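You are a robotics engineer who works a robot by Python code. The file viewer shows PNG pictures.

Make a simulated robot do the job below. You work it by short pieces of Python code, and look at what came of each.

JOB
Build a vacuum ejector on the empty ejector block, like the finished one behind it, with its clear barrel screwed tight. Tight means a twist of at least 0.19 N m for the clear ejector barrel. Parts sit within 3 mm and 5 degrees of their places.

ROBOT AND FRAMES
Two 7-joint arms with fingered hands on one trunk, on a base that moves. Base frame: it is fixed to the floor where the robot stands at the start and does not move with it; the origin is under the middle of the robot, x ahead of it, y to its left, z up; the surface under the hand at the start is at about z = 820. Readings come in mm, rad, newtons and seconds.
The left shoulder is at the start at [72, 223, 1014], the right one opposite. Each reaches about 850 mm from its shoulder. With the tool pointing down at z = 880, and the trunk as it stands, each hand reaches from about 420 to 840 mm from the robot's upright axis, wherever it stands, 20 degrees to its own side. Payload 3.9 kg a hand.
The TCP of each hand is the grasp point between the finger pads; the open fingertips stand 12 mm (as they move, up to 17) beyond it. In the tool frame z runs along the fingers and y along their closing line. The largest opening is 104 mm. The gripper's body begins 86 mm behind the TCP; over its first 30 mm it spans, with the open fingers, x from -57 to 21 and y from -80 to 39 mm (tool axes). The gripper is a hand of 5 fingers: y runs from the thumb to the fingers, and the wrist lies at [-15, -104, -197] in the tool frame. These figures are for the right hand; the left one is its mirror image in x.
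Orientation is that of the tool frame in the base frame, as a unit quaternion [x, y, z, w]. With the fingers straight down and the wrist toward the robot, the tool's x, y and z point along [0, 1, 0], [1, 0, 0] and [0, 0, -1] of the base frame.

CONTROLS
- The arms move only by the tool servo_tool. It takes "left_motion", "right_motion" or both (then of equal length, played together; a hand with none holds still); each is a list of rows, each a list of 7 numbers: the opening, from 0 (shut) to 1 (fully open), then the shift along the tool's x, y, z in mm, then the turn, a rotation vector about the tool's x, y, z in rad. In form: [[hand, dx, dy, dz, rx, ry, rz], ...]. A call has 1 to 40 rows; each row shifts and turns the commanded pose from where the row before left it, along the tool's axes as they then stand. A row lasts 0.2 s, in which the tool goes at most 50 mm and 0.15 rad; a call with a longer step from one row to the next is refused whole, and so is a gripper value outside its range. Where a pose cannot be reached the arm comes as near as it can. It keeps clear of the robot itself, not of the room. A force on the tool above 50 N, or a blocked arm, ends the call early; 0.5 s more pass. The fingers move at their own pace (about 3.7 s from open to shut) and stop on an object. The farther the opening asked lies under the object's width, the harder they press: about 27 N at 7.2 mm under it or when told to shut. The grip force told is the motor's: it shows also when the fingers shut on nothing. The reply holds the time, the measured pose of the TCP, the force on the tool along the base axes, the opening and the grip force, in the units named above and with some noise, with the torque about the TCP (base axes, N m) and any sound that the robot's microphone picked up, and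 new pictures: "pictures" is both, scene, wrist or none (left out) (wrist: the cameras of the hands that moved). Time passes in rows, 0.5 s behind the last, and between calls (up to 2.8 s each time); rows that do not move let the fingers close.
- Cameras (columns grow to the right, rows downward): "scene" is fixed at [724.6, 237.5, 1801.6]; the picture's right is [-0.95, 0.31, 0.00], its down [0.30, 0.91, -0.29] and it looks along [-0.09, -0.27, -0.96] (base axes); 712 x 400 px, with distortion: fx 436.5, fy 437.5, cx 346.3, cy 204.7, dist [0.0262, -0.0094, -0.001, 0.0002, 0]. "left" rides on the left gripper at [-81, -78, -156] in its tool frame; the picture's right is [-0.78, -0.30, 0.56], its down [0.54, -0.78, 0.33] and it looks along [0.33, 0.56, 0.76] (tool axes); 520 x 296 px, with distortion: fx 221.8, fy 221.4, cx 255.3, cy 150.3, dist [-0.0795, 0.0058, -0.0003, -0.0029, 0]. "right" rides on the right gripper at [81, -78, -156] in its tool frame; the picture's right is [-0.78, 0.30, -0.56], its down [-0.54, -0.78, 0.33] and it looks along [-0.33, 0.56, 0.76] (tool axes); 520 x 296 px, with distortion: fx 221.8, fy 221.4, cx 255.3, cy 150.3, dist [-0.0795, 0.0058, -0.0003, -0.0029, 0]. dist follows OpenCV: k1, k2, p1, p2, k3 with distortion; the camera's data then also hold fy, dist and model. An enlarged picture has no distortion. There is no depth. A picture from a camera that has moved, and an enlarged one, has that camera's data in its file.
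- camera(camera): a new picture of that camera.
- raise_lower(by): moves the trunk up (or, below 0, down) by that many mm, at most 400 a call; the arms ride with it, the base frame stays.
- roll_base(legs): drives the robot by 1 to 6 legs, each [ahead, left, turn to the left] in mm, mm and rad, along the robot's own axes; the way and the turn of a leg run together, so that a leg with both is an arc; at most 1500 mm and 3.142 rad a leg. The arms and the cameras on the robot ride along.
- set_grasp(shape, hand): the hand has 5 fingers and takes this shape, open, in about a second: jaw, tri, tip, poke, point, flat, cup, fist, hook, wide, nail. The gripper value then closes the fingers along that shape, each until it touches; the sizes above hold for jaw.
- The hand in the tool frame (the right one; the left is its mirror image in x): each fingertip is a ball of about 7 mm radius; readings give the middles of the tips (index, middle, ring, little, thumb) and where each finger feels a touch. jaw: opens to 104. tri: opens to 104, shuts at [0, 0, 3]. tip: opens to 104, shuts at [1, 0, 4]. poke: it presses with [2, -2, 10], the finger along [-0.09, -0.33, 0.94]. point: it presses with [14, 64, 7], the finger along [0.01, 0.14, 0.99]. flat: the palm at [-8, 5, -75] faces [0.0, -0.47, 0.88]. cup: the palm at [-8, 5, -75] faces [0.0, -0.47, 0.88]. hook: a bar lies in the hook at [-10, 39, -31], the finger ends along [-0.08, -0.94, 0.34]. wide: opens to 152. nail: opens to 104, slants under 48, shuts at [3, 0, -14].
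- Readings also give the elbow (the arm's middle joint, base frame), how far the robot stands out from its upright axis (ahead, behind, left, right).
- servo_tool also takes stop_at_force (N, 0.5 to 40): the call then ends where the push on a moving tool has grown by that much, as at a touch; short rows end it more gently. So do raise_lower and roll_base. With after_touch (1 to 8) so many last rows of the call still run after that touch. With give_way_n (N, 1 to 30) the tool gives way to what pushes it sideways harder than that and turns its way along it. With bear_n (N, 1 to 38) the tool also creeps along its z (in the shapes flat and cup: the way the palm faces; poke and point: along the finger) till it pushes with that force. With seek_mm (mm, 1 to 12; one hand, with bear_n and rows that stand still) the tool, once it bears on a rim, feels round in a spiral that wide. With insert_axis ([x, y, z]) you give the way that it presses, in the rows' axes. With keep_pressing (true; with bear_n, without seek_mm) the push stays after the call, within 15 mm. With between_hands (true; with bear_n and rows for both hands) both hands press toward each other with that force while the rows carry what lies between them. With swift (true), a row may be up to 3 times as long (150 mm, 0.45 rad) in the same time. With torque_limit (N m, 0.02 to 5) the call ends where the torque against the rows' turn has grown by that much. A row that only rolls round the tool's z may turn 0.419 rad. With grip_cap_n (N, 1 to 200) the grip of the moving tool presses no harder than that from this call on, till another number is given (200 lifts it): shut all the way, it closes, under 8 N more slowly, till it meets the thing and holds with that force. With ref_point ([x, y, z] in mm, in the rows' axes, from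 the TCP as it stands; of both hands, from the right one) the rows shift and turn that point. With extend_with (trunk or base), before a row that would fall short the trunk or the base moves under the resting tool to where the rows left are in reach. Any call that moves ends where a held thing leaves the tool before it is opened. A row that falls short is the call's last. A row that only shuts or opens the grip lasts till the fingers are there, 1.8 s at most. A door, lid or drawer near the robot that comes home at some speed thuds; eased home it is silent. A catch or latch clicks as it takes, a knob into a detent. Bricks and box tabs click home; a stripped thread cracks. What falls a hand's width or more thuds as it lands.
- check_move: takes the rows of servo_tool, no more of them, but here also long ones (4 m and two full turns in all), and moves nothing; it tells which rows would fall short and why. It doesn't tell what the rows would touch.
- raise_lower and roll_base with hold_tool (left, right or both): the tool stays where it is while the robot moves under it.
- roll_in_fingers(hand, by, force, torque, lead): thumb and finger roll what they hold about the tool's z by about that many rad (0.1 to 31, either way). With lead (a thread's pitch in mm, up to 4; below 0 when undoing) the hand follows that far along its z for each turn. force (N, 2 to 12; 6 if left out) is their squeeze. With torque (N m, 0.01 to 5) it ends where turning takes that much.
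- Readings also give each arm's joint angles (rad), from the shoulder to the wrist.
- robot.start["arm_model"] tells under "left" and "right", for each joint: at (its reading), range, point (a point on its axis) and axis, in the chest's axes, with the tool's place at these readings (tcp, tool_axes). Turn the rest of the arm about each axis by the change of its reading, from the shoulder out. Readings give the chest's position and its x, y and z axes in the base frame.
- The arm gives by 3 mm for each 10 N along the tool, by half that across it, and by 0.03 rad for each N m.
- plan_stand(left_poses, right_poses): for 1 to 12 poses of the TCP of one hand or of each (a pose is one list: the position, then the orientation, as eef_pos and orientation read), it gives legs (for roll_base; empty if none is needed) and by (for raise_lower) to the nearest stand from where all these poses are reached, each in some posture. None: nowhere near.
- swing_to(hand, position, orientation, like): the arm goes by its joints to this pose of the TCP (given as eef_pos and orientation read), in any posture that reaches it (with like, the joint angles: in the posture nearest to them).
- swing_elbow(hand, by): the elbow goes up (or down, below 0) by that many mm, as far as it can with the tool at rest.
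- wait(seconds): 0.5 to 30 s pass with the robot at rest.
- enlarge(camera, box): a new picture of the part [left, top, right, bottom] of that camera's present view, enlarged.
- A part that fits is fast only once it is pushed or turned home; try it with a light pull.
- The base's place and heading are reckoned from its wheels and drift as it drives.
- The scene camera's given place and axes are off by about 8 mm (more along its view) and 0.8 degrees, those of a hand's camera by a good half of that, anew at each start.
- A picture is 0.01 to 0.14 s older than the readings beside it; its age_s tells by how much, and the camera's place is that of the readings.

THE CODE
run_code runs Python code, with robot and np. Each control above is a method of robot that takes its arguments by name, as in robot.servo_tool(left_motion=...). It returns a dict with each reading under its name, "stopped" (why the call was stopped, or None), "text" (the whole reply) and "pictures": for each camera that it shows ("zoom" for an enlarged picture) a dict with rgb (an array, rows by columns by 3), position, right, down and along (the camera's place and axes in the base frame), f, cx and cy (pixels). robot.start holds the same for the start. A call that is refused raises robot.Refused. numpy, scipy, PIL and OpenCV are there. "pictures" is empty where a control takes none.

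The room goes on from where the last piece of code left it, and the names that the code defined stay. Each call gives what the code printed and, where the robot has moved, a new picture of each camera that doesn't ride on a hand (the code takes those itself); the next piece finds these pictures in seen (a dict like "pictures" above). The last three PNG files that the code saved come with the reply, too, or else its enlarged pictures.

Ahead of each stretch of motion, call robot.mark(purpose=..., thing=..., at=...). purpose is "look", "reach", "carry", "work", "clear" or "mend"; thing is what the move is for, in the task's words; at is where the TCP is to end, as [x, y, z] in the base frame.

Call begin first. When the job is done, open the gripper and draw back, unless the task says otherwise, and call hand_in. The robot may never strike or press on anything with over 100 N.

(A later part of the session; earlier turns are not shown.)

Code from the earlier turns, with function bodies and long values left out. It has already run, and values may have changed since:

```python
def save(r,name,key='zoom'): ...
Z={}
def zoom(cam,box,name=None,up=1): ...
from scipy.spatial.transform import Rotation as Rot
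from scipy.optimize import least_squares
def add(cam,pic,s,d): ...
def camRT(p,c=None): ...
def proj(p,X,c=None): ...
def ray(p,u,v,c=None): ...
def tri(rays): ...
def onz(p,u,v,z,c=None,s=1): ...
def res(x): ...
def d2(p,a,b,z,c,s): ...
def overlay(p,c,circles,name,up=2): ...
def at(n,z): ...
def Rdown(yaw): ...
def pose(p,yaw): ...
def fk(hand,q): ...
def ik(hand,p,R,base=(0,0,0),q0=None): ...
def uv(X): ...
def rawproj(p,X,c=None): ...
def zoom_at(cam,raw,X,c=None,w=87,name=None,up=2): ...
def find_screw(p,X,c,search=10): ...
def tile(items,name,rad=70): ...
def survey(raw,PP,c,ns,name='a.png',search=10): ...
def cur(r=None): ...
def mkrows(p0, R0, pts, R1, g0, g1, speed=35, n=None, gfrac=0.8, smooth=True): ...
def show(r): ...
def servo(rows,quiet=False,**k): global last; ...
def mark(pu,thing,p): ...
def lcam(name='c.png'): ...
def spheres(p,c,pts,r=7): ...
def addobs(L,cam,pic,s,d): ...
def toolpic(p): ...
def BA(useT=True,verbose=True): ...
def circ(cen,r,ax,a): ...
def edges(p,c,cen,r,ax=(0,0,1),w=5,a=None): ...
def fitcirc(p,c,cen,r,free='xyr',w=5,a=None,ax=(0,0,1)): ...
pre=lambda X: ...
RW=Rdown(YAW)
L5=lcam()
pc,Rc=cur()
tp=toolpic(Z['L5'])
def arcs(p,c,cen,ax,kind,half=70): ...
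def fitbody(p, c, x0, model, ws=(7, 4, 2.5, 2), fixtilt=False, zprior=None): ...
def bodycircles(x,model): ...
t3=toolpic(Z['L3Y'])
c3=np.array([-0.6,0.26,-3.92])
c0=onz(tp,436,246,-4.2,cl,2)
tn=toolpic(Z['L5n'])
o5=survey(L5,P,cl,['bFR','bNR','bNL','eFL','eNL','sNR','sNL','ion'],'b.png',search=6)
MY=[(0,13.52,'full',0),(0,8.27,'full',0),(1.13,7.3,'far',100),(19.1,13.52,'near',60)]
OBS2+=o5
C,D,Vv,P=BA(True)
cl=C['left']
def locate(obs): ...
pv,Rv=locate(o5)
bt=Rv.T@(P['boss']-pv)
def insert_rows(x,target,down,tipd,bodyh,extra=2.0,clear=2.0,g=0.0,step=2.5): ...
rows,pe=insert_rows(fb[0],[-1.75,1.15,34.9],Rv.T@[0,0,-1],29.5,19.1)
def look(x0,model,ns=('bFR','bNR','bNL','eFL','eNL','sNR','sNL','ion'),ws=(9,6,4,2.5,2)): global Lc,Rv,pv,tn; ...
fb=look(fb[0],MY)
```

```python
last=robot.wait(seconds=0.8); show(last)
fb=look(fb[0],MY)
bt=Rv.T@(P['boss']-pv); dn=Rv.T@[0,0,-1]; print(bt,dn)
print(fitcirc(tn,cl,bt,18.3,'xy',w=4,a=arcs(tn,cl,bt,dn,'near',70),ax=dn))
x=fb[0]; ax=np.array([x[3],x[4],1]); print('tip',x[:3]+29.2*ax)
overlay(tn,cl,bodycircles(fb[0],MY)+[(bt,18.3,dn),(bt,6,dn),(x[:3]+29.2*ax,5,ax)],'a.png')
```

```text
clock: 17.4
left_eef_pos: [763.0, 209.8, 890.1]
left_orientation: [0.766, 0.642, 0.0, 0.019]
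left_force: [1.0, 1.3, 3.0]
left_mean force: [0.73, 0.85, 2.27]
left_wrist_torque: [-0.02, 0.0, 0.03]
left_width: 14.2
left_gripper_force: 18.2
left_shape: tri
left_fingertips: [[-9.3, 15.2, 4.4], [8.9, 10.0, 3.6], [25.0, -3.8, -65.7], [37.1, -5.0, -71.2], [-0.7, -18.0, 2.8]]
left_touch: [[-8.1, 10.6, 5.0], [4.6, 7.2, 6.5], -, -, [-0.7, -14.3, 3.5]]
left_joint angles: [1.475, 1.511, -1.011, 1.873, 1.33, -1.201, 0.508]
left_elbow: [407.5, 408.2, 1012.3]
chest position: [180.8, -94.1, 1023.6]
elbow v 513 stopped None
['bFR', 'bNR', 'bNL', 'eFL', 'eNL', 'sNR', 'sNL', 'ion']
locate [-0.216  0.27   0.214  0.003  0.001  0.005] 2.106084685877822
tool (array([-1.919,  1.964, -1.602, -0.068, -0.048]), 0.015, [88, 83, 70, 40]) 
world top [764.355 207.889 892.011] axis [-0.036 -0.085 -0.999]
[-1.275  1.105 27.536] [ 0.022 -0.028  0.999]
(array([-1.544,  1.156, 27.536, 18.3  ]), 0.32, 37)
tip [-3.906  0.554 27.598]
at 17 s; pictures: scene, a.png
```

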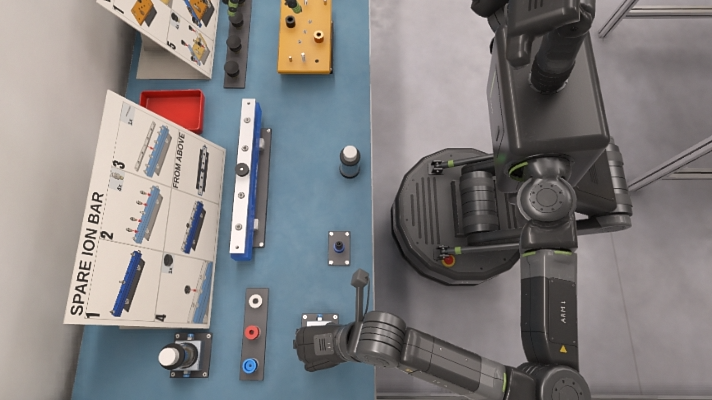

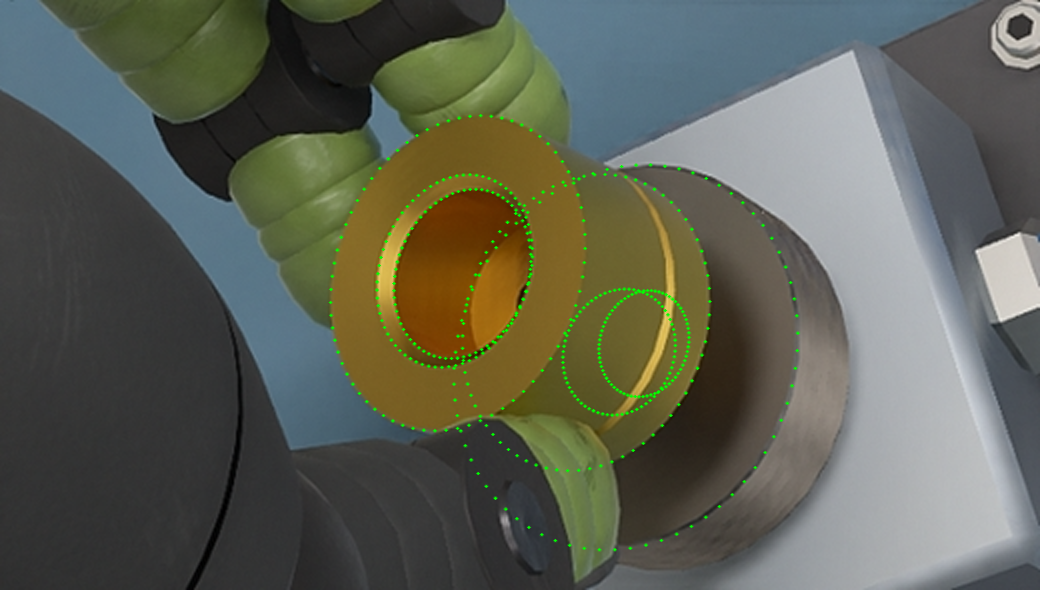

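```python
mark('mend','yellow nozzle',pv+[0.5,1.5,3])
servo([[0,0.2,0,-1.8,0,0,0],[0,0.8,0.3,-1.0,0,0.02,0],[0,0,0,0,0,0,0]])
fb=look(fb[0],MY)
def rel(fb,T,tipd=29.2):
    bt=Rv.T@(np.array(T)-pv); dn=Rv.T@[0,0,-1]; x=fb[0]; ax=np.array([x[3],x[4],1]); ax/=np.linalg.norm(ax)
    print('target',bt,'down',dn,'tip',x[:3]+tipd*ax,'| world tip - target',pv+Rv@(x[:3]+tipd*ax)-T); return bt,dn
bt,dn=rel(fb,P['boss'])
```

```text
clock: 18.3
left_eef_pos: [762.9, 209.4, 890.3]
left_orientation: [0.766, 0.642, 0.007, 0.011]
left_force: [-0.4, 0.5, -1.0]
left_wrist_torque: [0.01, 0.01, 0.0]
left_width: 14.1
left_gripper_force: 18.1
left_shape: tri
left_fingertips: [[-9.3, 15.2, 4.4], [8.9, 10.0, 3.6], [25.0, -3.8, -65.7], [37.1, -5.0, -71.2], [-0.7, -18.0, 2.8]]
left_touch: [[-7.8, 11.2, 4.2], [4.6, 6.8, 5.9], -, -, [-0.1, -13.7, 2.3]]
left_joint angles: [1.478, 1.504, -1.007, 1.88, 1.312, -1.222, 0.51]
left_elbow: [414.4, 405.3, 1012.1]
left joints allow a turn about the tool's z of: [2.618, -2.793]
chest position: [181.0, -94.2, 1023.5]
elbow v 512 stopped None
['bFR', 'bNR', 'bNL', 'eFL', 'eNL', 'sNR', 'sNL', 'ion']
locate [-0.384  0.689  1.891  0.001 -0.001  0.004] 3.546510087326377
tool (array([-2.151,  1.822, -1.447, -0.061, -0.044]), 0.026, [87, 84, 70, 40]) 
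world top [763.905 207.668 893.69 ] axis [-0.028 -0.06  -1.001]
target [-1.782  1.355 29.389] down [ 0.002 -0.026  1.   ] tip [-3.941  0.537 27.67 ] | world tip - target [-1.219 -1.977  1.701]
at 18 s; pictures: scene, a.png
```

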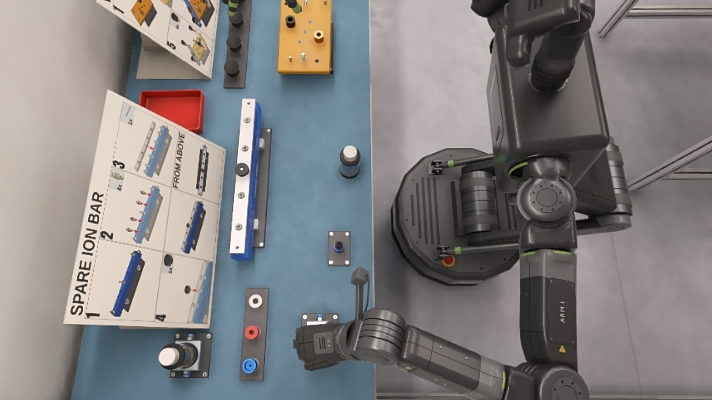

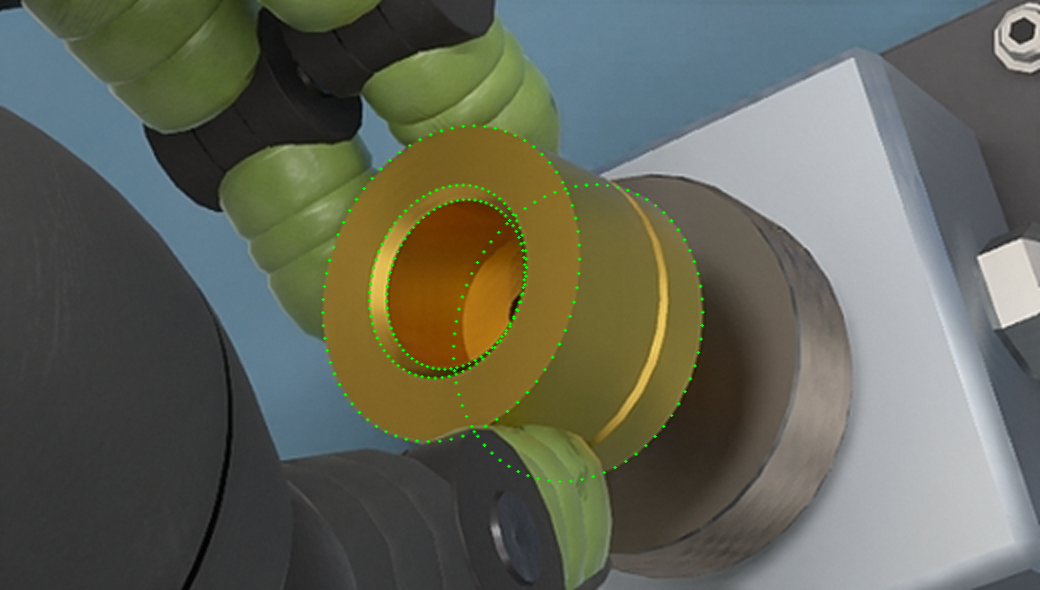

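```python
rows,pe=insert_rows(fb[0],bt,dn,29.2,19.1,clear=1.8)
mark('mend','yellow nozzle',pv+[0,0,0])
servo(rows[:3]+[[0,0,0,0,0,0,0]],quiet=True); print(last['left_eef_pos'],last['left_force'],last['left_width'])
fb=look(fb[0],MY); bt,dn=rel(fb,P['boss'])
```

```text
[763.8, 209.4, 892.5] [-0.3, 0.2, -1.5] 14.1
['bFR', 'bNR', 'bNL', 'eFL', 'eNL', 'sNR', 'sNL', 'ion']
locate [-0.92   1.649 -0.379  0.     0.001  0.003] 2.964661964532687
tool (array([-2.165,  1.83 , -1.433, -0.061, -0.044]), 0.048, [87, 82, 70, 40]) 
world top [764.237 208.523 893.489] axis [-0.002  0.003 -1.003]
target [-4.714  0.714 29.083] down [-0.064 -0.042  0.997] tip [-3.941  0.542 27.685] | world tip - target [-0.111  0.712  1.437]
at 19 s; pictures: scene, a.png
```

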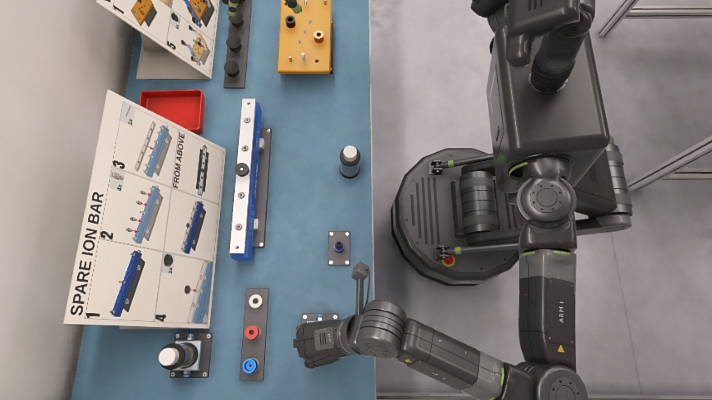

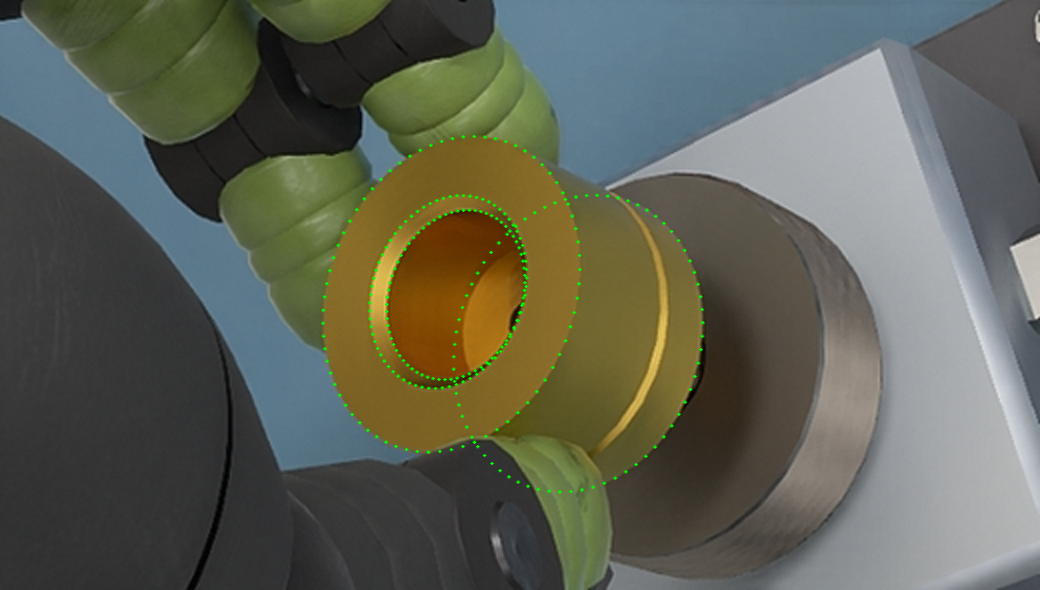

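```python
def line(d,n,g=0.0): return [[g]+[float(v)/n for v in d]+[0,0,0] for _ in range(n)]
mark('carry','yellow nozzle',pv-[0,0,12])
servo(line(dn*1.0+[-0.5,0.1,0],1)+line(dn*3,3)+line(dn*9,4),stop_at_force=6)
fb=look(fb[0],MY); bt,dn=rel(fb,P['boss'])
```

```text
clock: 21.4
left_eef_pos: [762.5, 209.8, 881.2]
left_orientation: [0.766, 0.642, 0.038, -0.003]
left_force: [-0.1, 1.8, 3.4]
left_wrist_torque: [0.03, -0.05, 0.0]
left_width: 14.1
left_gripper_force: 17.6
left_shape: tri
left_fingertips: [[-9.3, 15.2, 4.4], [8.9, 10.0, 3.6], [25.0, -3.8, -65.7], [37.1, -5.0, -71.2], [-0.7, -18.0, 2.8]]
left_touch: [[-7.8, 10.6, 3.5], [5.5, 6.8, 6.7], -, -, [-0.9, -14.2, 3.6]]
left_joint angles: [1.454, 1.503, -1.019, 1.92, 1.222, -1.211, 0.545]
left_elbow: [412.6, 408.5, 1010.3]
left joints allow a turn about the tool's z of: [3.142, -2.618]
chest position: [180.6, -94.0, 1023.7]
elbow v 515 stopped None
['bFR', 'bNR', 'bNL', 'eFL', 'eNL', 'sNR', 'sNL', 'ion']
locate [ 0.94   0.243 -0.211  0.001 -0.001  0.004] 1.8170948857914957
tool (array([-2.003,  1.883, -1.395, -0.058, -0.043]), 0.036, [87, 81, 70, 40]) 
world top [764.878 207.673 882.339] axis [ 0.004  0.005 -1.003]
target [-3.105  0.392 18.012] down [-0.063 -0.045  0.997] tip [-3.7    0.64  27.729] | world tip - target [ 0.683 -0.098 -9.713]
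at 21 s; pictures: scene, a.png
```

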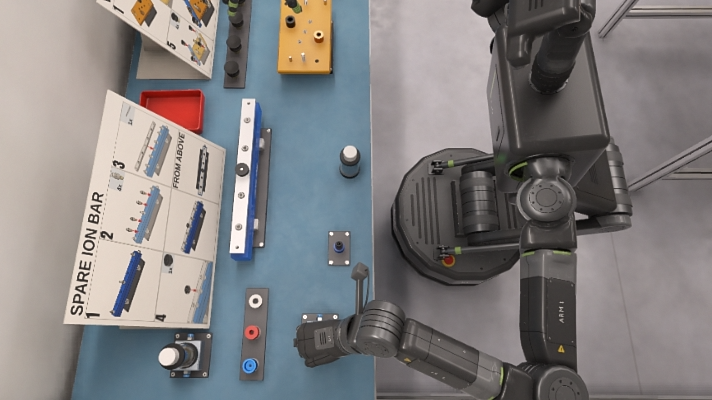

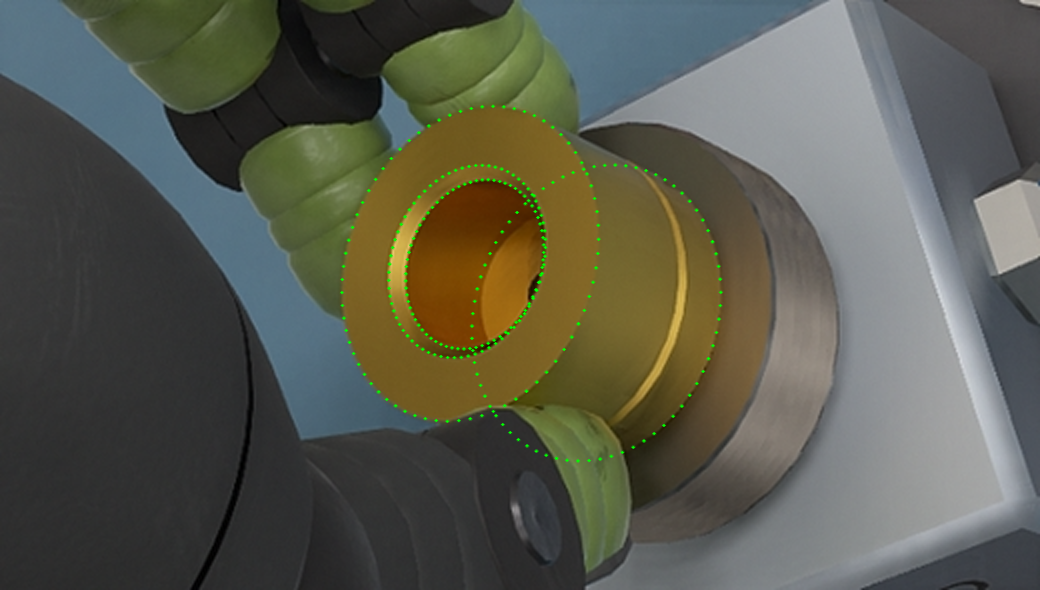

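```python
mark('work','yellow nozzle',pv-[0,0,0.5])
servo(line(dn*2.2,2)+line([0,0,0],2))
fb=look(fb[0],MY); bt,dn=rel(fb,P['boss'])
```

```text
clock: 22.3
left_eef_pos: [762.7, 209.8, 881.0]
left_orientation: [0.765, 0.643, 0.038, -0.001]
left_force: [0.4, 0.4, 6.1]
left_mean force: [-0.18, 1.14, 5.87]
left_wrist_torque: [0.02, 0.04, 0.02]
left_width: 14.3
left_gripper_force: 17.9
left_shape: tri
left_fingertips: [[-9.3, 15.2, 4.4], [8.6, 9.9, 3.4], [25.0, -3.8, -65.7], [37.1, -5.0, -71.2], [-0.2, -18.9, 4.0]]
left_touch: [[-7.4, 11.1, 3.9], [5.3, 7.9, 6.2], -, -, [-0.8, -14.2, 3.0]]
left_joint angles: [1.452, 1.503, -1.021, 1.918, 1.222, -1.206, 0.543]
left_elbow: [412.6, 408.5, 1010.3]
left joints allow a turn about the tool's z of: [3.142, -2.618]
chest position: [181.3, -94.8, 1023.1]
elbow v 515 stopped None
['bFR', 'bNR', 'bNL', 'eFL', 'eNL', 'sNR', 'sNL', 'ion']
locate [ 0.973  0.199 -0.263  0.003 -0.     0.001] 1.6842599292278135
tool (array([-1.949,  1.686, -1.642, -0.058, -0.045]), 0.131, [89, 82, 70, 39]) 
world top [764.909 207.703 882.332] axis [ 0.003  0.005 -1.003]
target [-3.073  0.14  17.753] down [-0.063 -0.047  0.997] tip [-3.629  0.375 27.48 ] | world tip - target [ 0.69  -0.067 -9.721]
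at 22 s; pictures: scene, a.png
```

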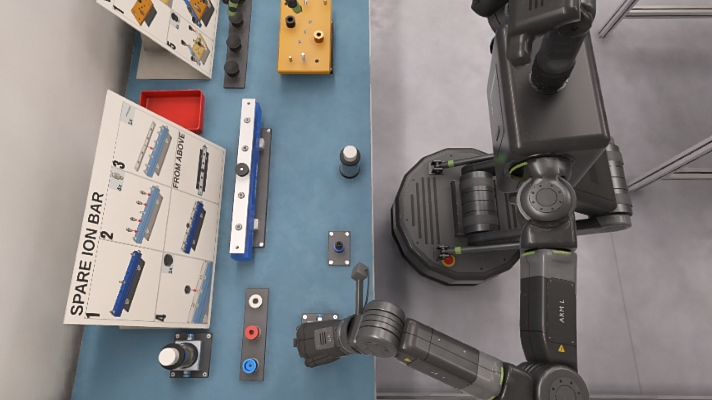

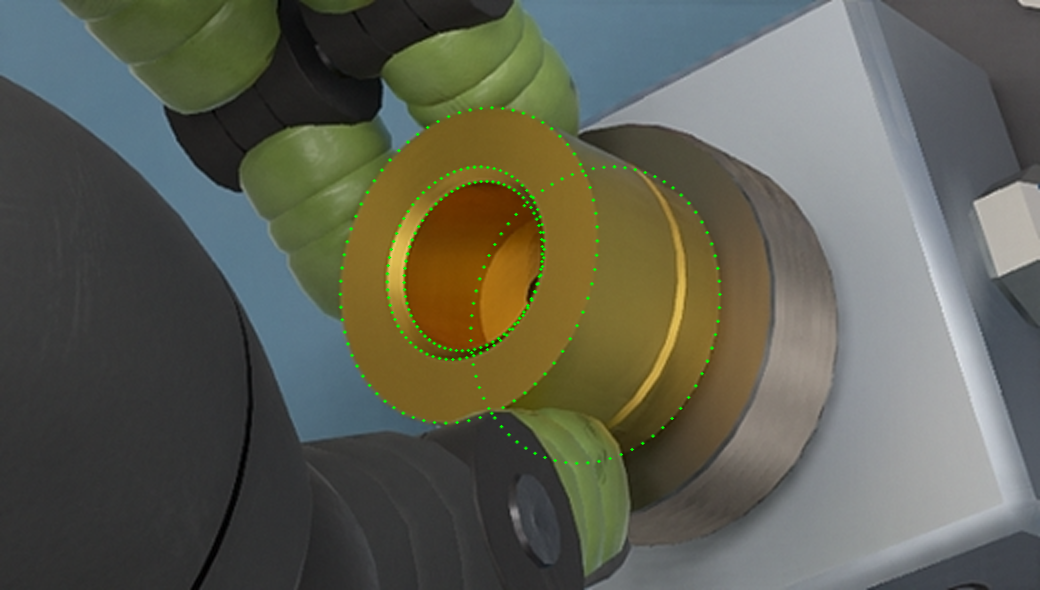

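```python
TY=np.array([764.9,207.7,882.3])
mark('clear','yellow nozzle',pv+[0,0,30])
rows=line(dn*-2.5,2,0.42)+[[0.42,0,0,0,0,0,0]]*3
servo(rows,quiet=True); print(last['left_width'],last['left_eef_pos'])
p0,R0_=cur()
goal=P['B']-RW@[1.3,1.2,-4.0]+[-0.5,-0.3,0.4]
mark('reach','blue nozzle',goal)
hov=goal+[0,0,26]
rows=mkrows(p0,R0_,[p0+[0,0,22],p0+[0,0,55],hov+[0,0,50],hov],RW,0.42,0.42,speed=30)
servo(rows)
L6=lcam(); pc,Rc=cur()
tn=toolpic(zoom_at('left',L6,P['B']+[0,0,-8],cl,w=110)); c0=Rc.T@(P['B']-pc)
f=fitcirc(tn,cl,c0,13.52,'xyz',w=7); print(c0,f); c3=f[0][:3]
print(fitcirc(tn,cl,c3,10.3,'r',w=3))
print(fitcirc(tn,cl,c3+[0,0,19.1],13.52,'z',w=3,a=arcs(tn,cl,c3,(0,0,1),'near',60)))
print(fitcirc(tn,cl,c3+[0,0,1.1],9.3,'zr',w=3,a=arcs(tn,cl,c3,(0,0,1),'far',100)))
overlay(tn,cl,[(c3,13.52),(c3,10.3),(c3+[0,0,19.1],13.52)],'a.png')
```

```text
43.6 [763.7, 209.1, 879.3]
clock: 26.6
left_eef_pos: [915.1, 222.9, 875.8]
left_orientation: [0.766, 0.643, 0.002, -0.001]
left_force: [-1.0, 0.1, 0.7]
left_wrist_torque: [0.01, -0.01, 0.02]
left_width: 43.6
left_gripper_force: 0.0
left_shape: tri
left_fingertips: [[-8.6, 28.8, 4.1], [9.2, 29.4, 2.7], [25.1, -6.3, -54.4], [36.5, -8.3, -62.3], [-0.6, -30.1, 2.5]]
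left_joint angles: [1.576, 1.049, -0.981, 1.134, 1.208, -1.241, 0.126]
left_elbow: [530.9, 321.5, 987.3]
left joints allow a turn about the tool's z of: [0.698, -1.745]
chest position: [183.1, -93.7, 1020.9]
elbow v 468 stopped None
[ 0.98   1.271 22.335] (array([ 0.39 ,  0.829, 21.465, 13.52 ]), 0.01, 89)
(array([ 0.39 ,  0.829, 21.465, 10.265]), 0.0, 79)
(array([ 0.39 ,  0.829, 40.464, 13.52 ]), 0.02, 42)
(array([ 0.39 ,  0.829, 22.514,  9.252]), 0.0, 70)
at 27 s; pictures: scene, c.png, a.png
```

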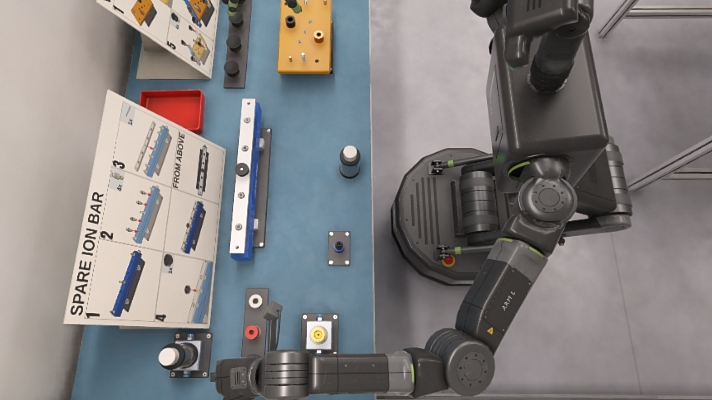

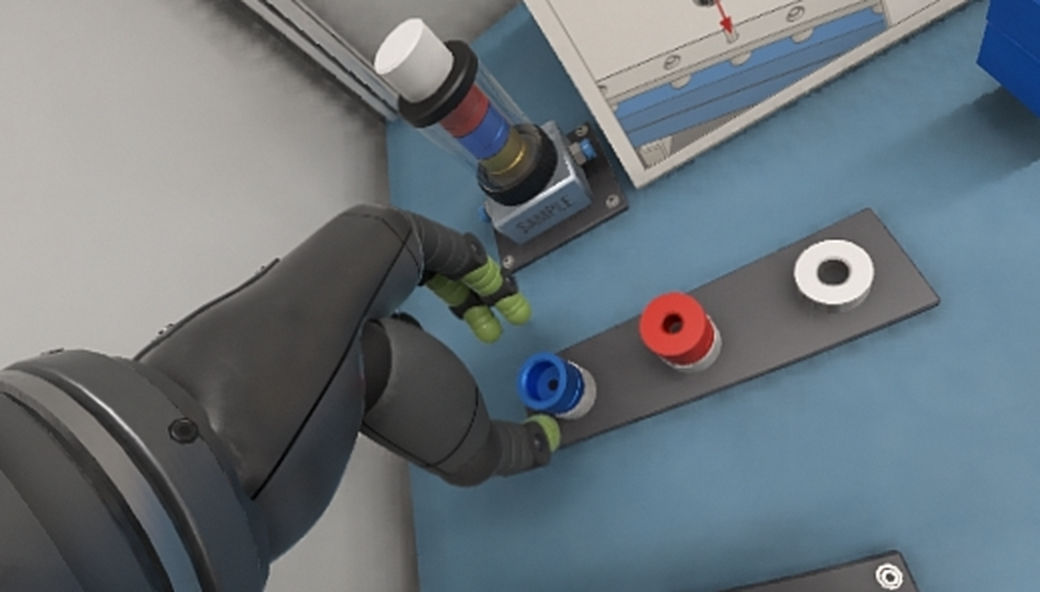

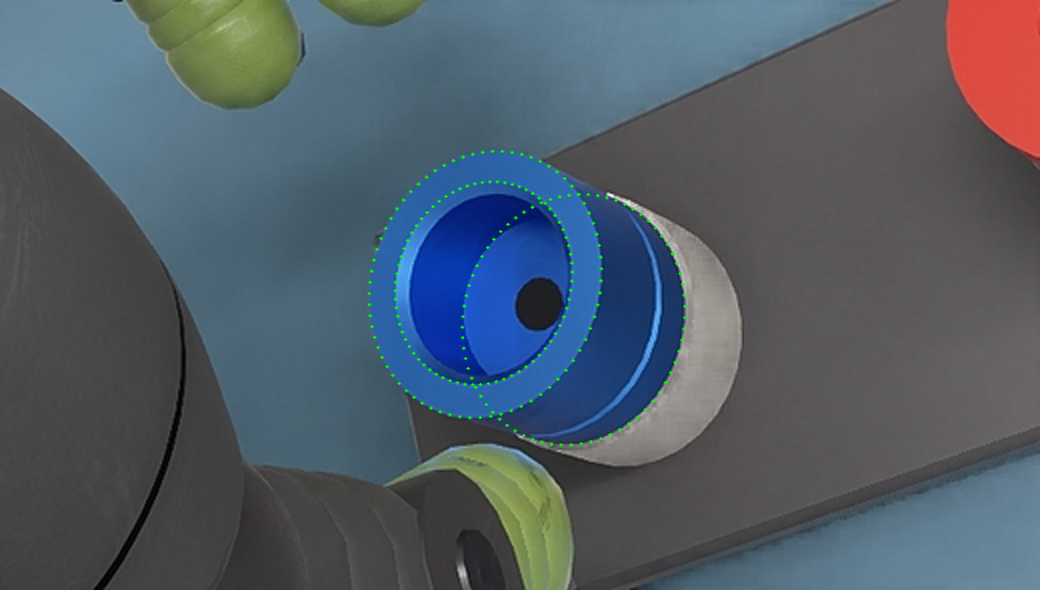

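```python
MB=[(0,13.52,'full',0),(0,10.265,'full',0),(1.05,9.25,'far',100),(19.0,13.52,'near',60)]
Z['L6s']=zoom_at('left',L6,P['stop']-[0,0,60],cl,w=220,name='b.png'); ST6=dict(last)
mark('reach','blue nozzle',goal)
d=c3-np.array([1.3,1.2,-4.2])
rows=mkrows(np.zeros(3),np.eye(3),[d],np.eye(3),0.42,0.36,n=4)+[[0.36,0,0,0,0,0,0]]+[[0,0,0,0,0,0,0]]*5
servo(rows,grip_cap_n=10)
fb=look([1.3,1.2,-4.2,0,0],MB,ns=('sNR','sNL','bFR'))
```

```text
clock: 30.3
left_eef_pos: [913.2, 222.9, 851.1]
left_orientation: [0.766, 0.643, 0.002, -0.001]
left_force: [0.5, -0.5, 0.9]
left_mean force: [-0.05, 0.07, 0.53]
left_wrist_torque: [0.0, 0.01, 0.0]
left_width: 17.1
left_gripper_force: 9.1
left_shape: tri
left_fingertips: [[-9.7, 15.4, 4.5], [9.0, 15.0, 4.2], [24.6, -5.9, -64.2], [35.6, -7.7, -69.9], [0.8, -19.4, 2.5]]
left_touch: [[-7.0, 11.3, 3.2], [5.3, 11.4, 5.5], -, -, [0.0, -14.4, 4.1]]
left_joint angles: [1.518, 1.058, -0.981, 1.152, 1.206, -1.189, 0.141]
left_elbow: [524.4, 325.1, 975.8]
left joints allow a turn about the tool's z of: [0.873, -1.745]
chest position: [182.9, -93.8, 1020.9]
elbow v 469 stopped None
['sNR', 'sNL', 'bFR']
locate [ 2.083 -0.939 -1.373  0.    -0.     0.005] 4.334511906452557
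tool (array([ 1.733,  2.056, -3.576, -0.003, -0.   ]), 0.014, [90, 81, 70, 34]) 
world top [917.594 223.306 853.314] axis [ 0.001  0.002 -1.   ]
at 30 s; pictures: scene, b.png, a.png
```

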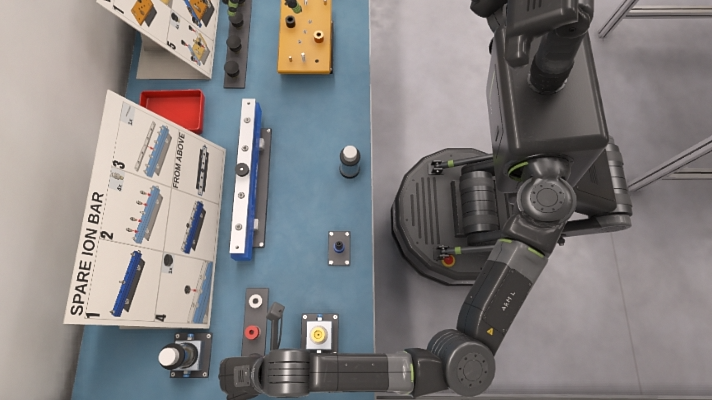

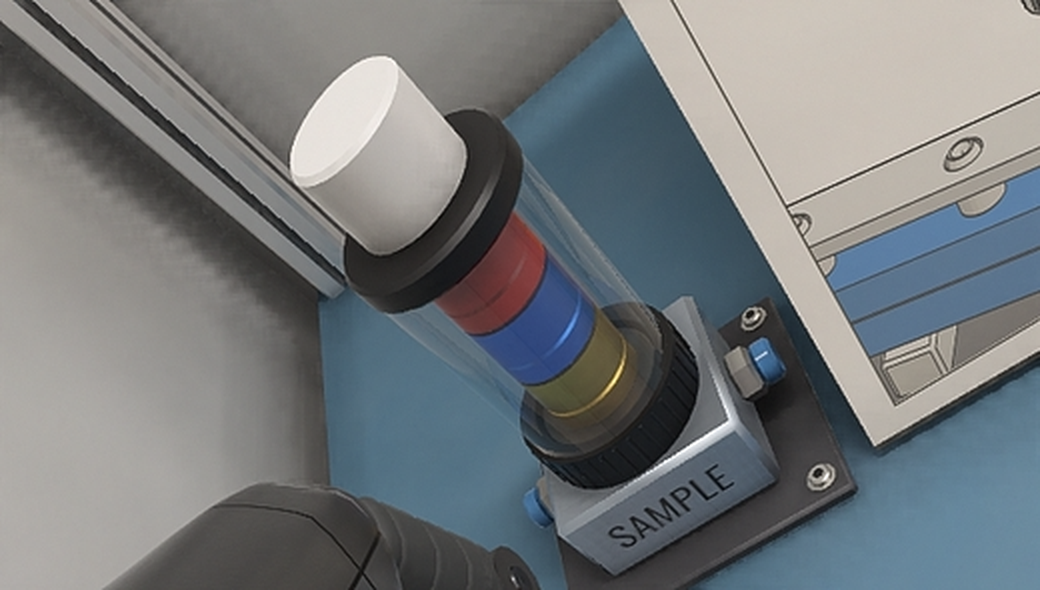

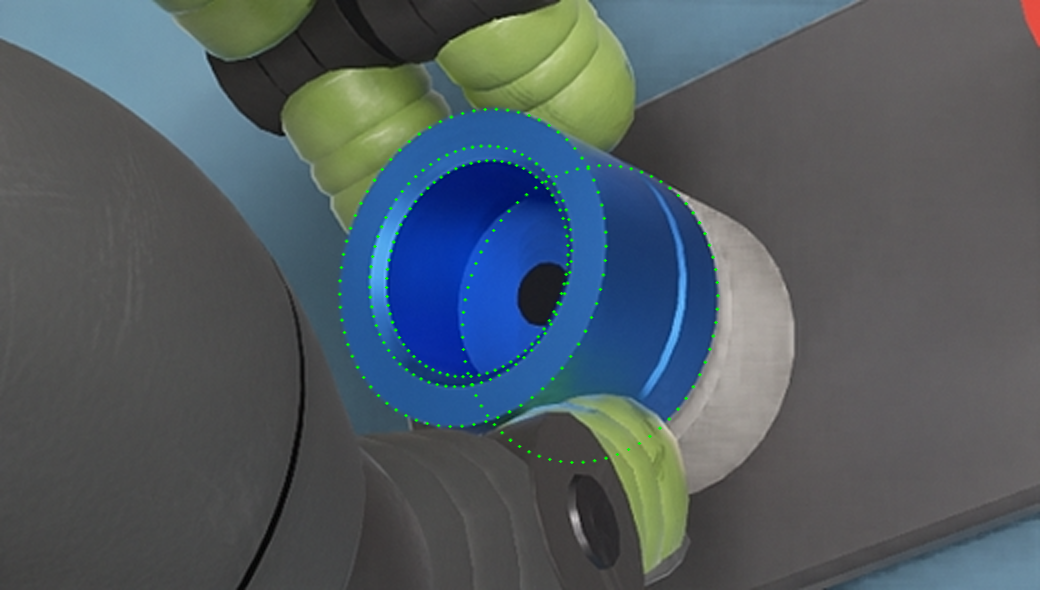

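```python
p0=np.array([914.7,222.3,850.0]); goal=p0+[764.9-917.1,207.7-223.5,916.0-853.4]
mark('carry','blue nozzle',goal)
rows=mkrows(p0,RW,[p0+[0,0,24],p0+[0,0,80],goal+[10,1,16],goal],RW,0,0,speed=26)+line([0,0,0],1)
servo(rows)
fb=look(fb[0],MB); bt,dn=rel(fb,TY)
```

```text
clock: 33.3
left_eef_pos: [760.3, 205.3, 912.0]
left_orientation: [0.766, 0.643, 0.002, -0.001]
left_force: [-0.4, 0.2, 0.9]
left_wrist_torque: [0.0, -0.02, 0.01]
left_width: 17.8
left_gripper_force: 10.1
left_shape: tri
left_fingertips: [[-9.7, 15.4, 4.5], [9.4, 15.0, 4.2], [25.5, -4.4, -65.4], [37.1, -4.6, -70.8], [0.8, -19.4, 2.5]]
left_touch: [[-6.5, 11.1, 4.2], [6.5, 11.0, 3.8], -, -, [-0.2, -14.5, 3.0]]
left_joint angles: [1.491, 1.456, -0.927, 1.857, 1.319, -1.344, 0.499]
left_elbow: [425.5, 402.1, 1008.7]
left joints allow a turn about the tool's z of: [1.92, -2.618]
chest position: [181.4, -94.9, 1022.0]
elbow v 513 stopped None
['bFR', 'bNR', 'bNL', 'eFL', 'eNL', 'sNR', 'sNL', 'ion']
locate [ 1.066  0.252  1.244  0.001 -0.001  0.005] 3.491208765091603
tool (array([ 2.108,  2.249, -3.503, -0.009, -0.003]), 0.01, [88, 79, 70, 33]) 
world top [763.927 207.232 916.764] axis [-0.001 -0.003 -1.   ]
target [ 2.529  3.065 30.966] down [-0.006 -0.002  1.   ] tip [ 1.855  2.169 25.696] | world tip - target [-1.011 -0.543  5.264]
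at 33 s; pictures: scene, a.png
```

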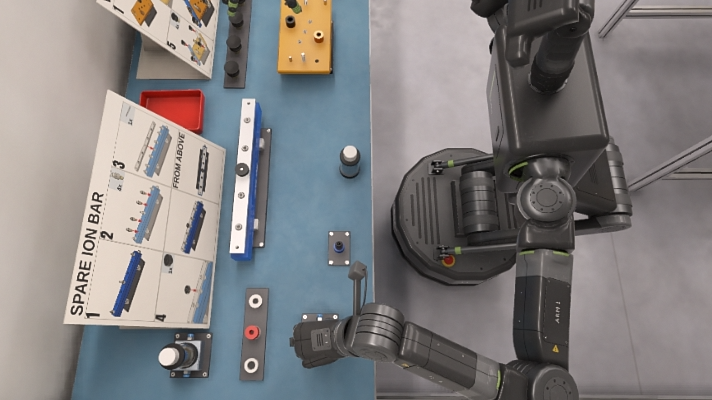

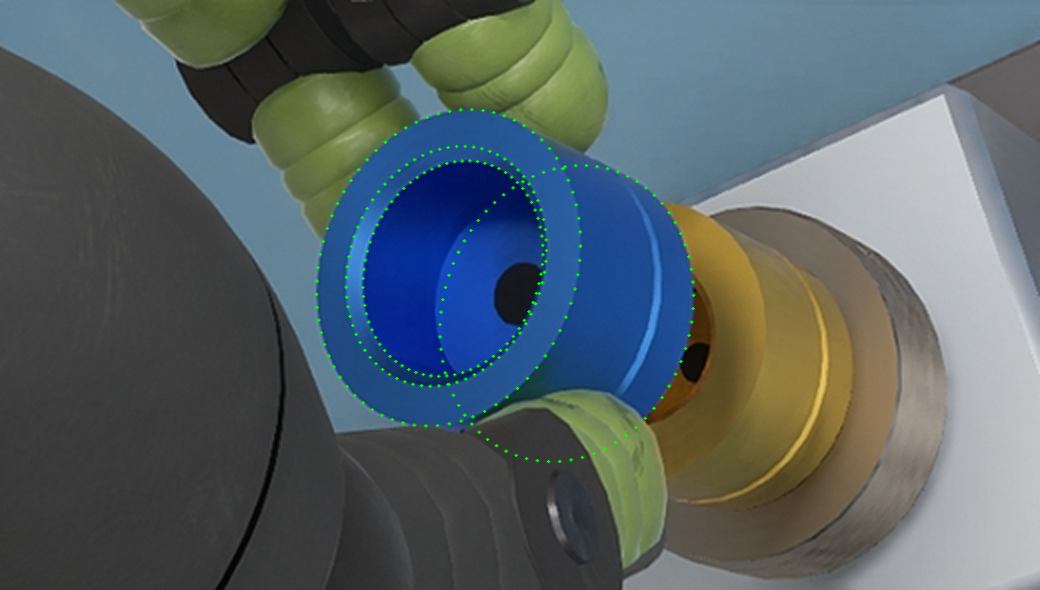

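```python
f=fitcirc(tn,cl,bt,13.52,'xy',w=4,a=arcs(tn,cl,bt,dn,'near',65),ax=dn); print('yellow rim',f,bt)
def approach(fb,T,model,clear=1.5):
    bt,dn=rel(fb,T); x=fb[0]; ax=np.array([x[3],x[4],1]); ax/=np.linalg.norm(ax)
    servo(line(bt-clear*dn-(x[:3]+29.2*ax),2),quiet=True,stop_at_force=4)
    fb=look(fb[0],model); bt,dn=rel(fb,T); x=fb[0]; ax=np.array([x[3],x[4],1]); ax/=np.linalg.norm(ax)
    e=bt-(x[:3]+29.2*ax); h=e@dn; return fb,e-h*dn,h,dn
mark('carry','blue nozzle',pv+[1,0.5,-15.3])
fb,e,h,dn=approach(fb,TY,MB); print(e,h)
if np.linalg.norm(e)<1.0:
    servo(line(dn*1.0+e*.7,1)+line(dn*3,3)+line(dn*(h+8.5),4),stop_at_force=5)
    fb=look(fb[0],MB); bt,dn=rel(fb,TY)
```

```text
yellow rim (array([ 2.443,  2.965, 30.966, 13.52 ]), 0.13, 36) [ 2.529  3.065 30.966]
target [ 2.529  3.065 30.966] down [-0.006 -0.002  1.   ] tip [ 1.855  2.169 25.696] | world tip - target [-1.011 -0.543  5.264]
['bFR', 'bNR', 'bNL', 'eFL', 'eNL', 'sNR', 'sNL', 'ion']
locate [ 0.922  1.451  0.057  0.002 -0.     0.005] 3.916230728552199
tool (array([ 2.121,  2.248, -3.483, -0.009, -0.003]), 0.01, [88, 78, 70, 31]) 
world top [765.79  208.941 913.155] axis [-0.003 -0.002 -1.   ]
target [ 0.558  1.556 27.362] down [-0.006 -0.001  1.   ] tip [ 1.868  2.162 25.715] | world tip - target [0.815 1.179 1.655]
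[-1.3   -0.604 -0.008] 1.654952076683026
at 34 s; pictures: scene, a.png
```

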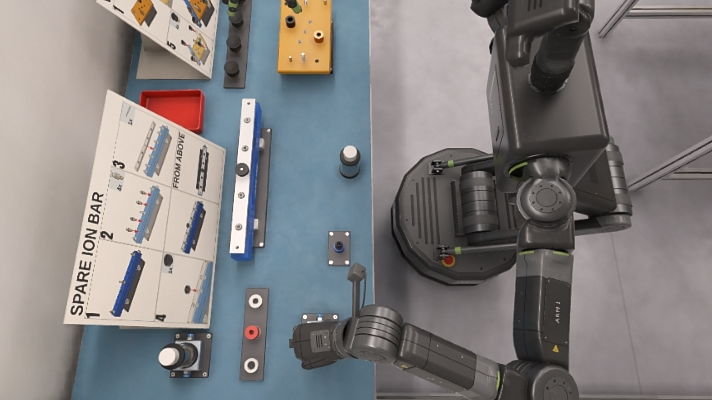

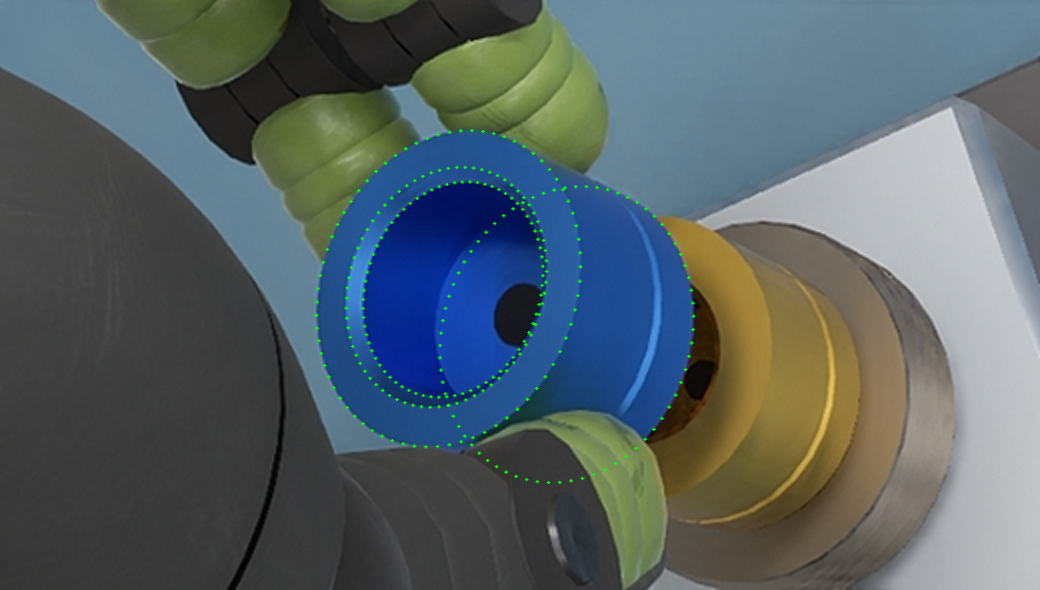

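```python
def err(fb,T):
    bt,dn=rel(fb,T); x=fb[0]; ax=np.array([x[3],x[4],1]); ax/=np.linalg.norm(ax)
    e=bt-(x[:3]+29.2*ax); h=e@dn; return e-h*dn,h,dn
servo(line(e*.65+dn*0.8,1),quiet=True,stop_at_force=4)
fb=look(fb[0],MB); e,h,dn=err(fb,TY); print(e,h)
if np.linalg.norm(e)<0.9:
    servo(line(dn*1.0+e*.4,1)+line(dn*3,3)+line(dn*(h+8.5),4),stop_at_force=5)
    fb=look(fb[0],MB); bt,dn=rel(fb,TY)
```

```text
['bFR', 'bNR', 'bNL', 'eFL', 'eNL', 'sNR', 'sNL', 'ion']
locate [ 0.325  1.084  0.199  0.001 -0.     0.005] 2.559190729640278
tool (array([ 2.136,  2.27 , -3.436, -0.008, -0.003]), 0.007, [88, 80, 70, 32]) 
world top [765.415 208.189 912.35 ] axis [-0.002 -0.002 -1.   ]
target [ 1.399  1.813 26.61 ] down [-0.006 -0.001  1.   ] tip [ 1.897  2.19  25.763] | world tip - target [0.454 0.423 0.85 ]
[-0.493 -0.377 -0.003] 0.8496721564048576
clock: 37.2
left_eef_pos: [762.3, 205.7, 899.5]
left_orientation: [0.766, 0.643, 0.002, -0.001]
left_force: [1.1, -1.3, 1.6]
left_wrist_torque: [0.01, -0.01, -0.01]
left_width: 17.9
left_gripper_force: 10.9
left_shape: tri
left_fingertips: [[-9.2, 15.5, 4.8], [9.4, 15.0, 4.2], [25.5, -4.4, -65.4], [37.1, -4.6, -70.8], [1.0, -19.1, 3.1]]
left_touch: [[-5.7, 11.9, 3.6], [7.2, 10.7, 4.0], -, -, [-0.1, -14.0, 4.5]]
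left_joint angles: [1.456, 1.471, -0.941, 1.868, 1.311, -1.295, 0.508]
left_elbow: [421.4, 403.2, 1008.0]
left joints allow a turn about the tool's z of: [1.92, -2.793]
chest position: [181.1, -95.0, 1022.0]
stopped in row 8 (left hand): the force on the tool changed by as much as was asked; the commanded pose now lies on the row's line, as far along as the tool got
elbow v 512 stopped stopped in row 8 (left hand): the force on the tool changed by as much as was asked; the commanded pose now lies on the row's line, as far along as the tool got
['bFR', 'bNR', 'bNL', 'eFL', 'eNL', 'sNR', 'sNL', 'ion']
locate [-0.55   0.356 -0.516  0.001 -0.001  0.005] 2.0640280435335328
tool (array([ 2.185,  2.284, -3.939, -0.003, -0.003]), 0.019, [88, 77, 70, 31]) 
world top [764.359 207.805 902.94 ] axis [-0.     0.003 -1.   ]
target [ 2.052  2.802 16.701] down [-0.006 -0.002  1.   ] tip [ 2.1    2.211 25.261] | world tip - target [-0.552  0.194 -8.56 ]
at 37 s; pictures: scene, a.png
```

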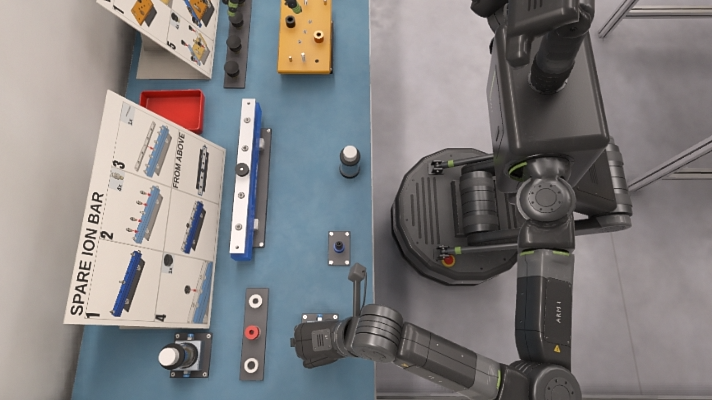

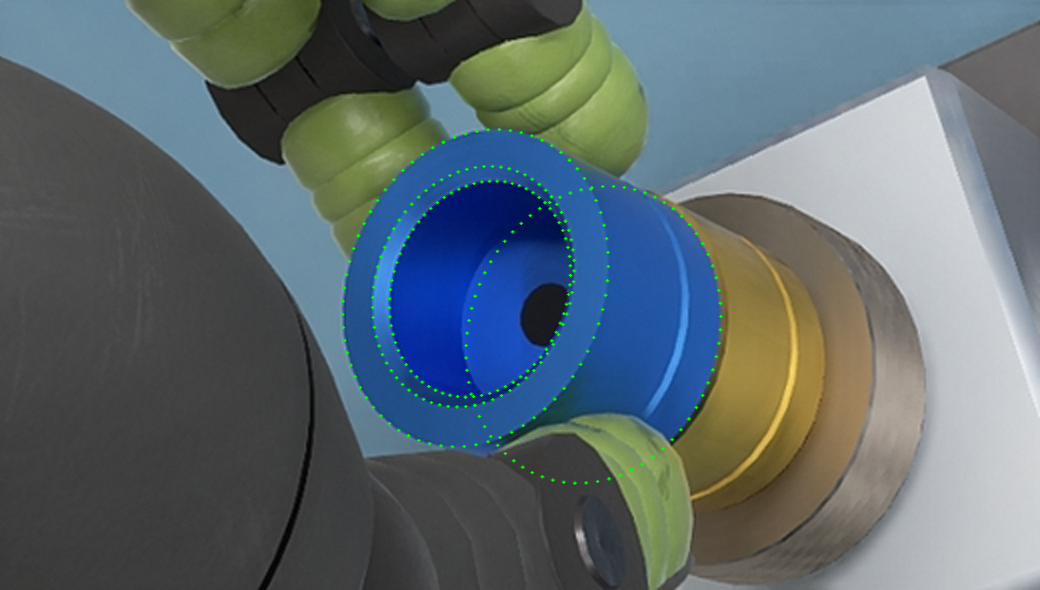

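```python
mark('work','blue nozzle',pv-[0,0,0.5])
servo(line(dn*3.0,2)+line([0,0,0],2),grip_cap_n=12)
fb=look(fb[0],MB); bt,dn=rel(fb,TY)
ps=Z['L6s']; st=P['stop']
f=fitcirc(ps,cl,st,14,'xyr',w=3); print(f)
ax0=f[0][:2]
for z in (883,903):
    c=np.r_[ax0,z]; print(fitcirc(ps,cl,c,13.52,'z',w=3,a=arcs(ps,cl,c,(0,0,1),'near',60)))
overlay(ps,cl,[(np.r_[ax0,z],r) for z,r in [(953.8,14),(883,13.5),(903,13.5),(853,25),(865,25),(930,23)]],'b.png')
```

```text
clock: 38.1
left_eef_pos: [761.9, 206.2, 898.6]
left_orientation: [0.765, 0.644, 0.003, 0.0]
left_force: [-1.0, 0.5, 6.2]
left_mean force: [-0.42, -0.2, 5.94]
left_wrist_torque: [0.02, 0.0, 0.0]
left_width: 19.5
left_gripper_force: 12.4
left_shape: tri
left_fingertips: [[-8.8, 13.9, 3.6], [9.0, 15.1, 3.0], [25.5, -4.4, -65.4], [37.1, -4.6, -70.8], [1.0, -19.1, 3.1]]
left_touch: [[-7.6, 10.8, 4.2], [6.9, 9.9, 2.4], -, -, [0.6, -14.2, 2.8]]
left_joint angles: [1.45, 1.471, -0.942, 1.868, 1.307, -1.288, 0.51]
left_elbow: [418.3, 402.3, 1005.7]
left joints allow a turn about the tool's z of: [1.92, -2.793]
chest position: [181.0, -94.7, 1021.5]
elbow v 511 stopped None
['bFR', 'bNR', 'bNL', 'eFL', 'eNL', 'sNR', 'sNL', 'ion']
locate [-0.14  -0.348 -0.684  0.002 -0.     0.003] 1.5283688915733034
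tool (array([ 2.382,  2.132, -4.943, -0.003, -0.003]), 0.017, [88, 78, 70, 32]) 
world top [764.237 207.816 902.881] axis [ 0.001  0.003 -1.   ]
target [ 2.252  2.726 15.64 ] down [-0.006 -0.004  1.   ] tip [ 2.288  2.032 24.257] | world tip - target [-0.637  0.199 -8.619]
(array([1035.497,  164.957,  953.775,   15.384]), 0.33, 88)
(array([1035.497,  164.957,  884.241,   13.52 ]), 0.0, 41)
(array([1035.497,  164.957,  903.372,   13.52 ]), 0.04, 34)
at 38 s; pictures: scene, a.png, b.png
```

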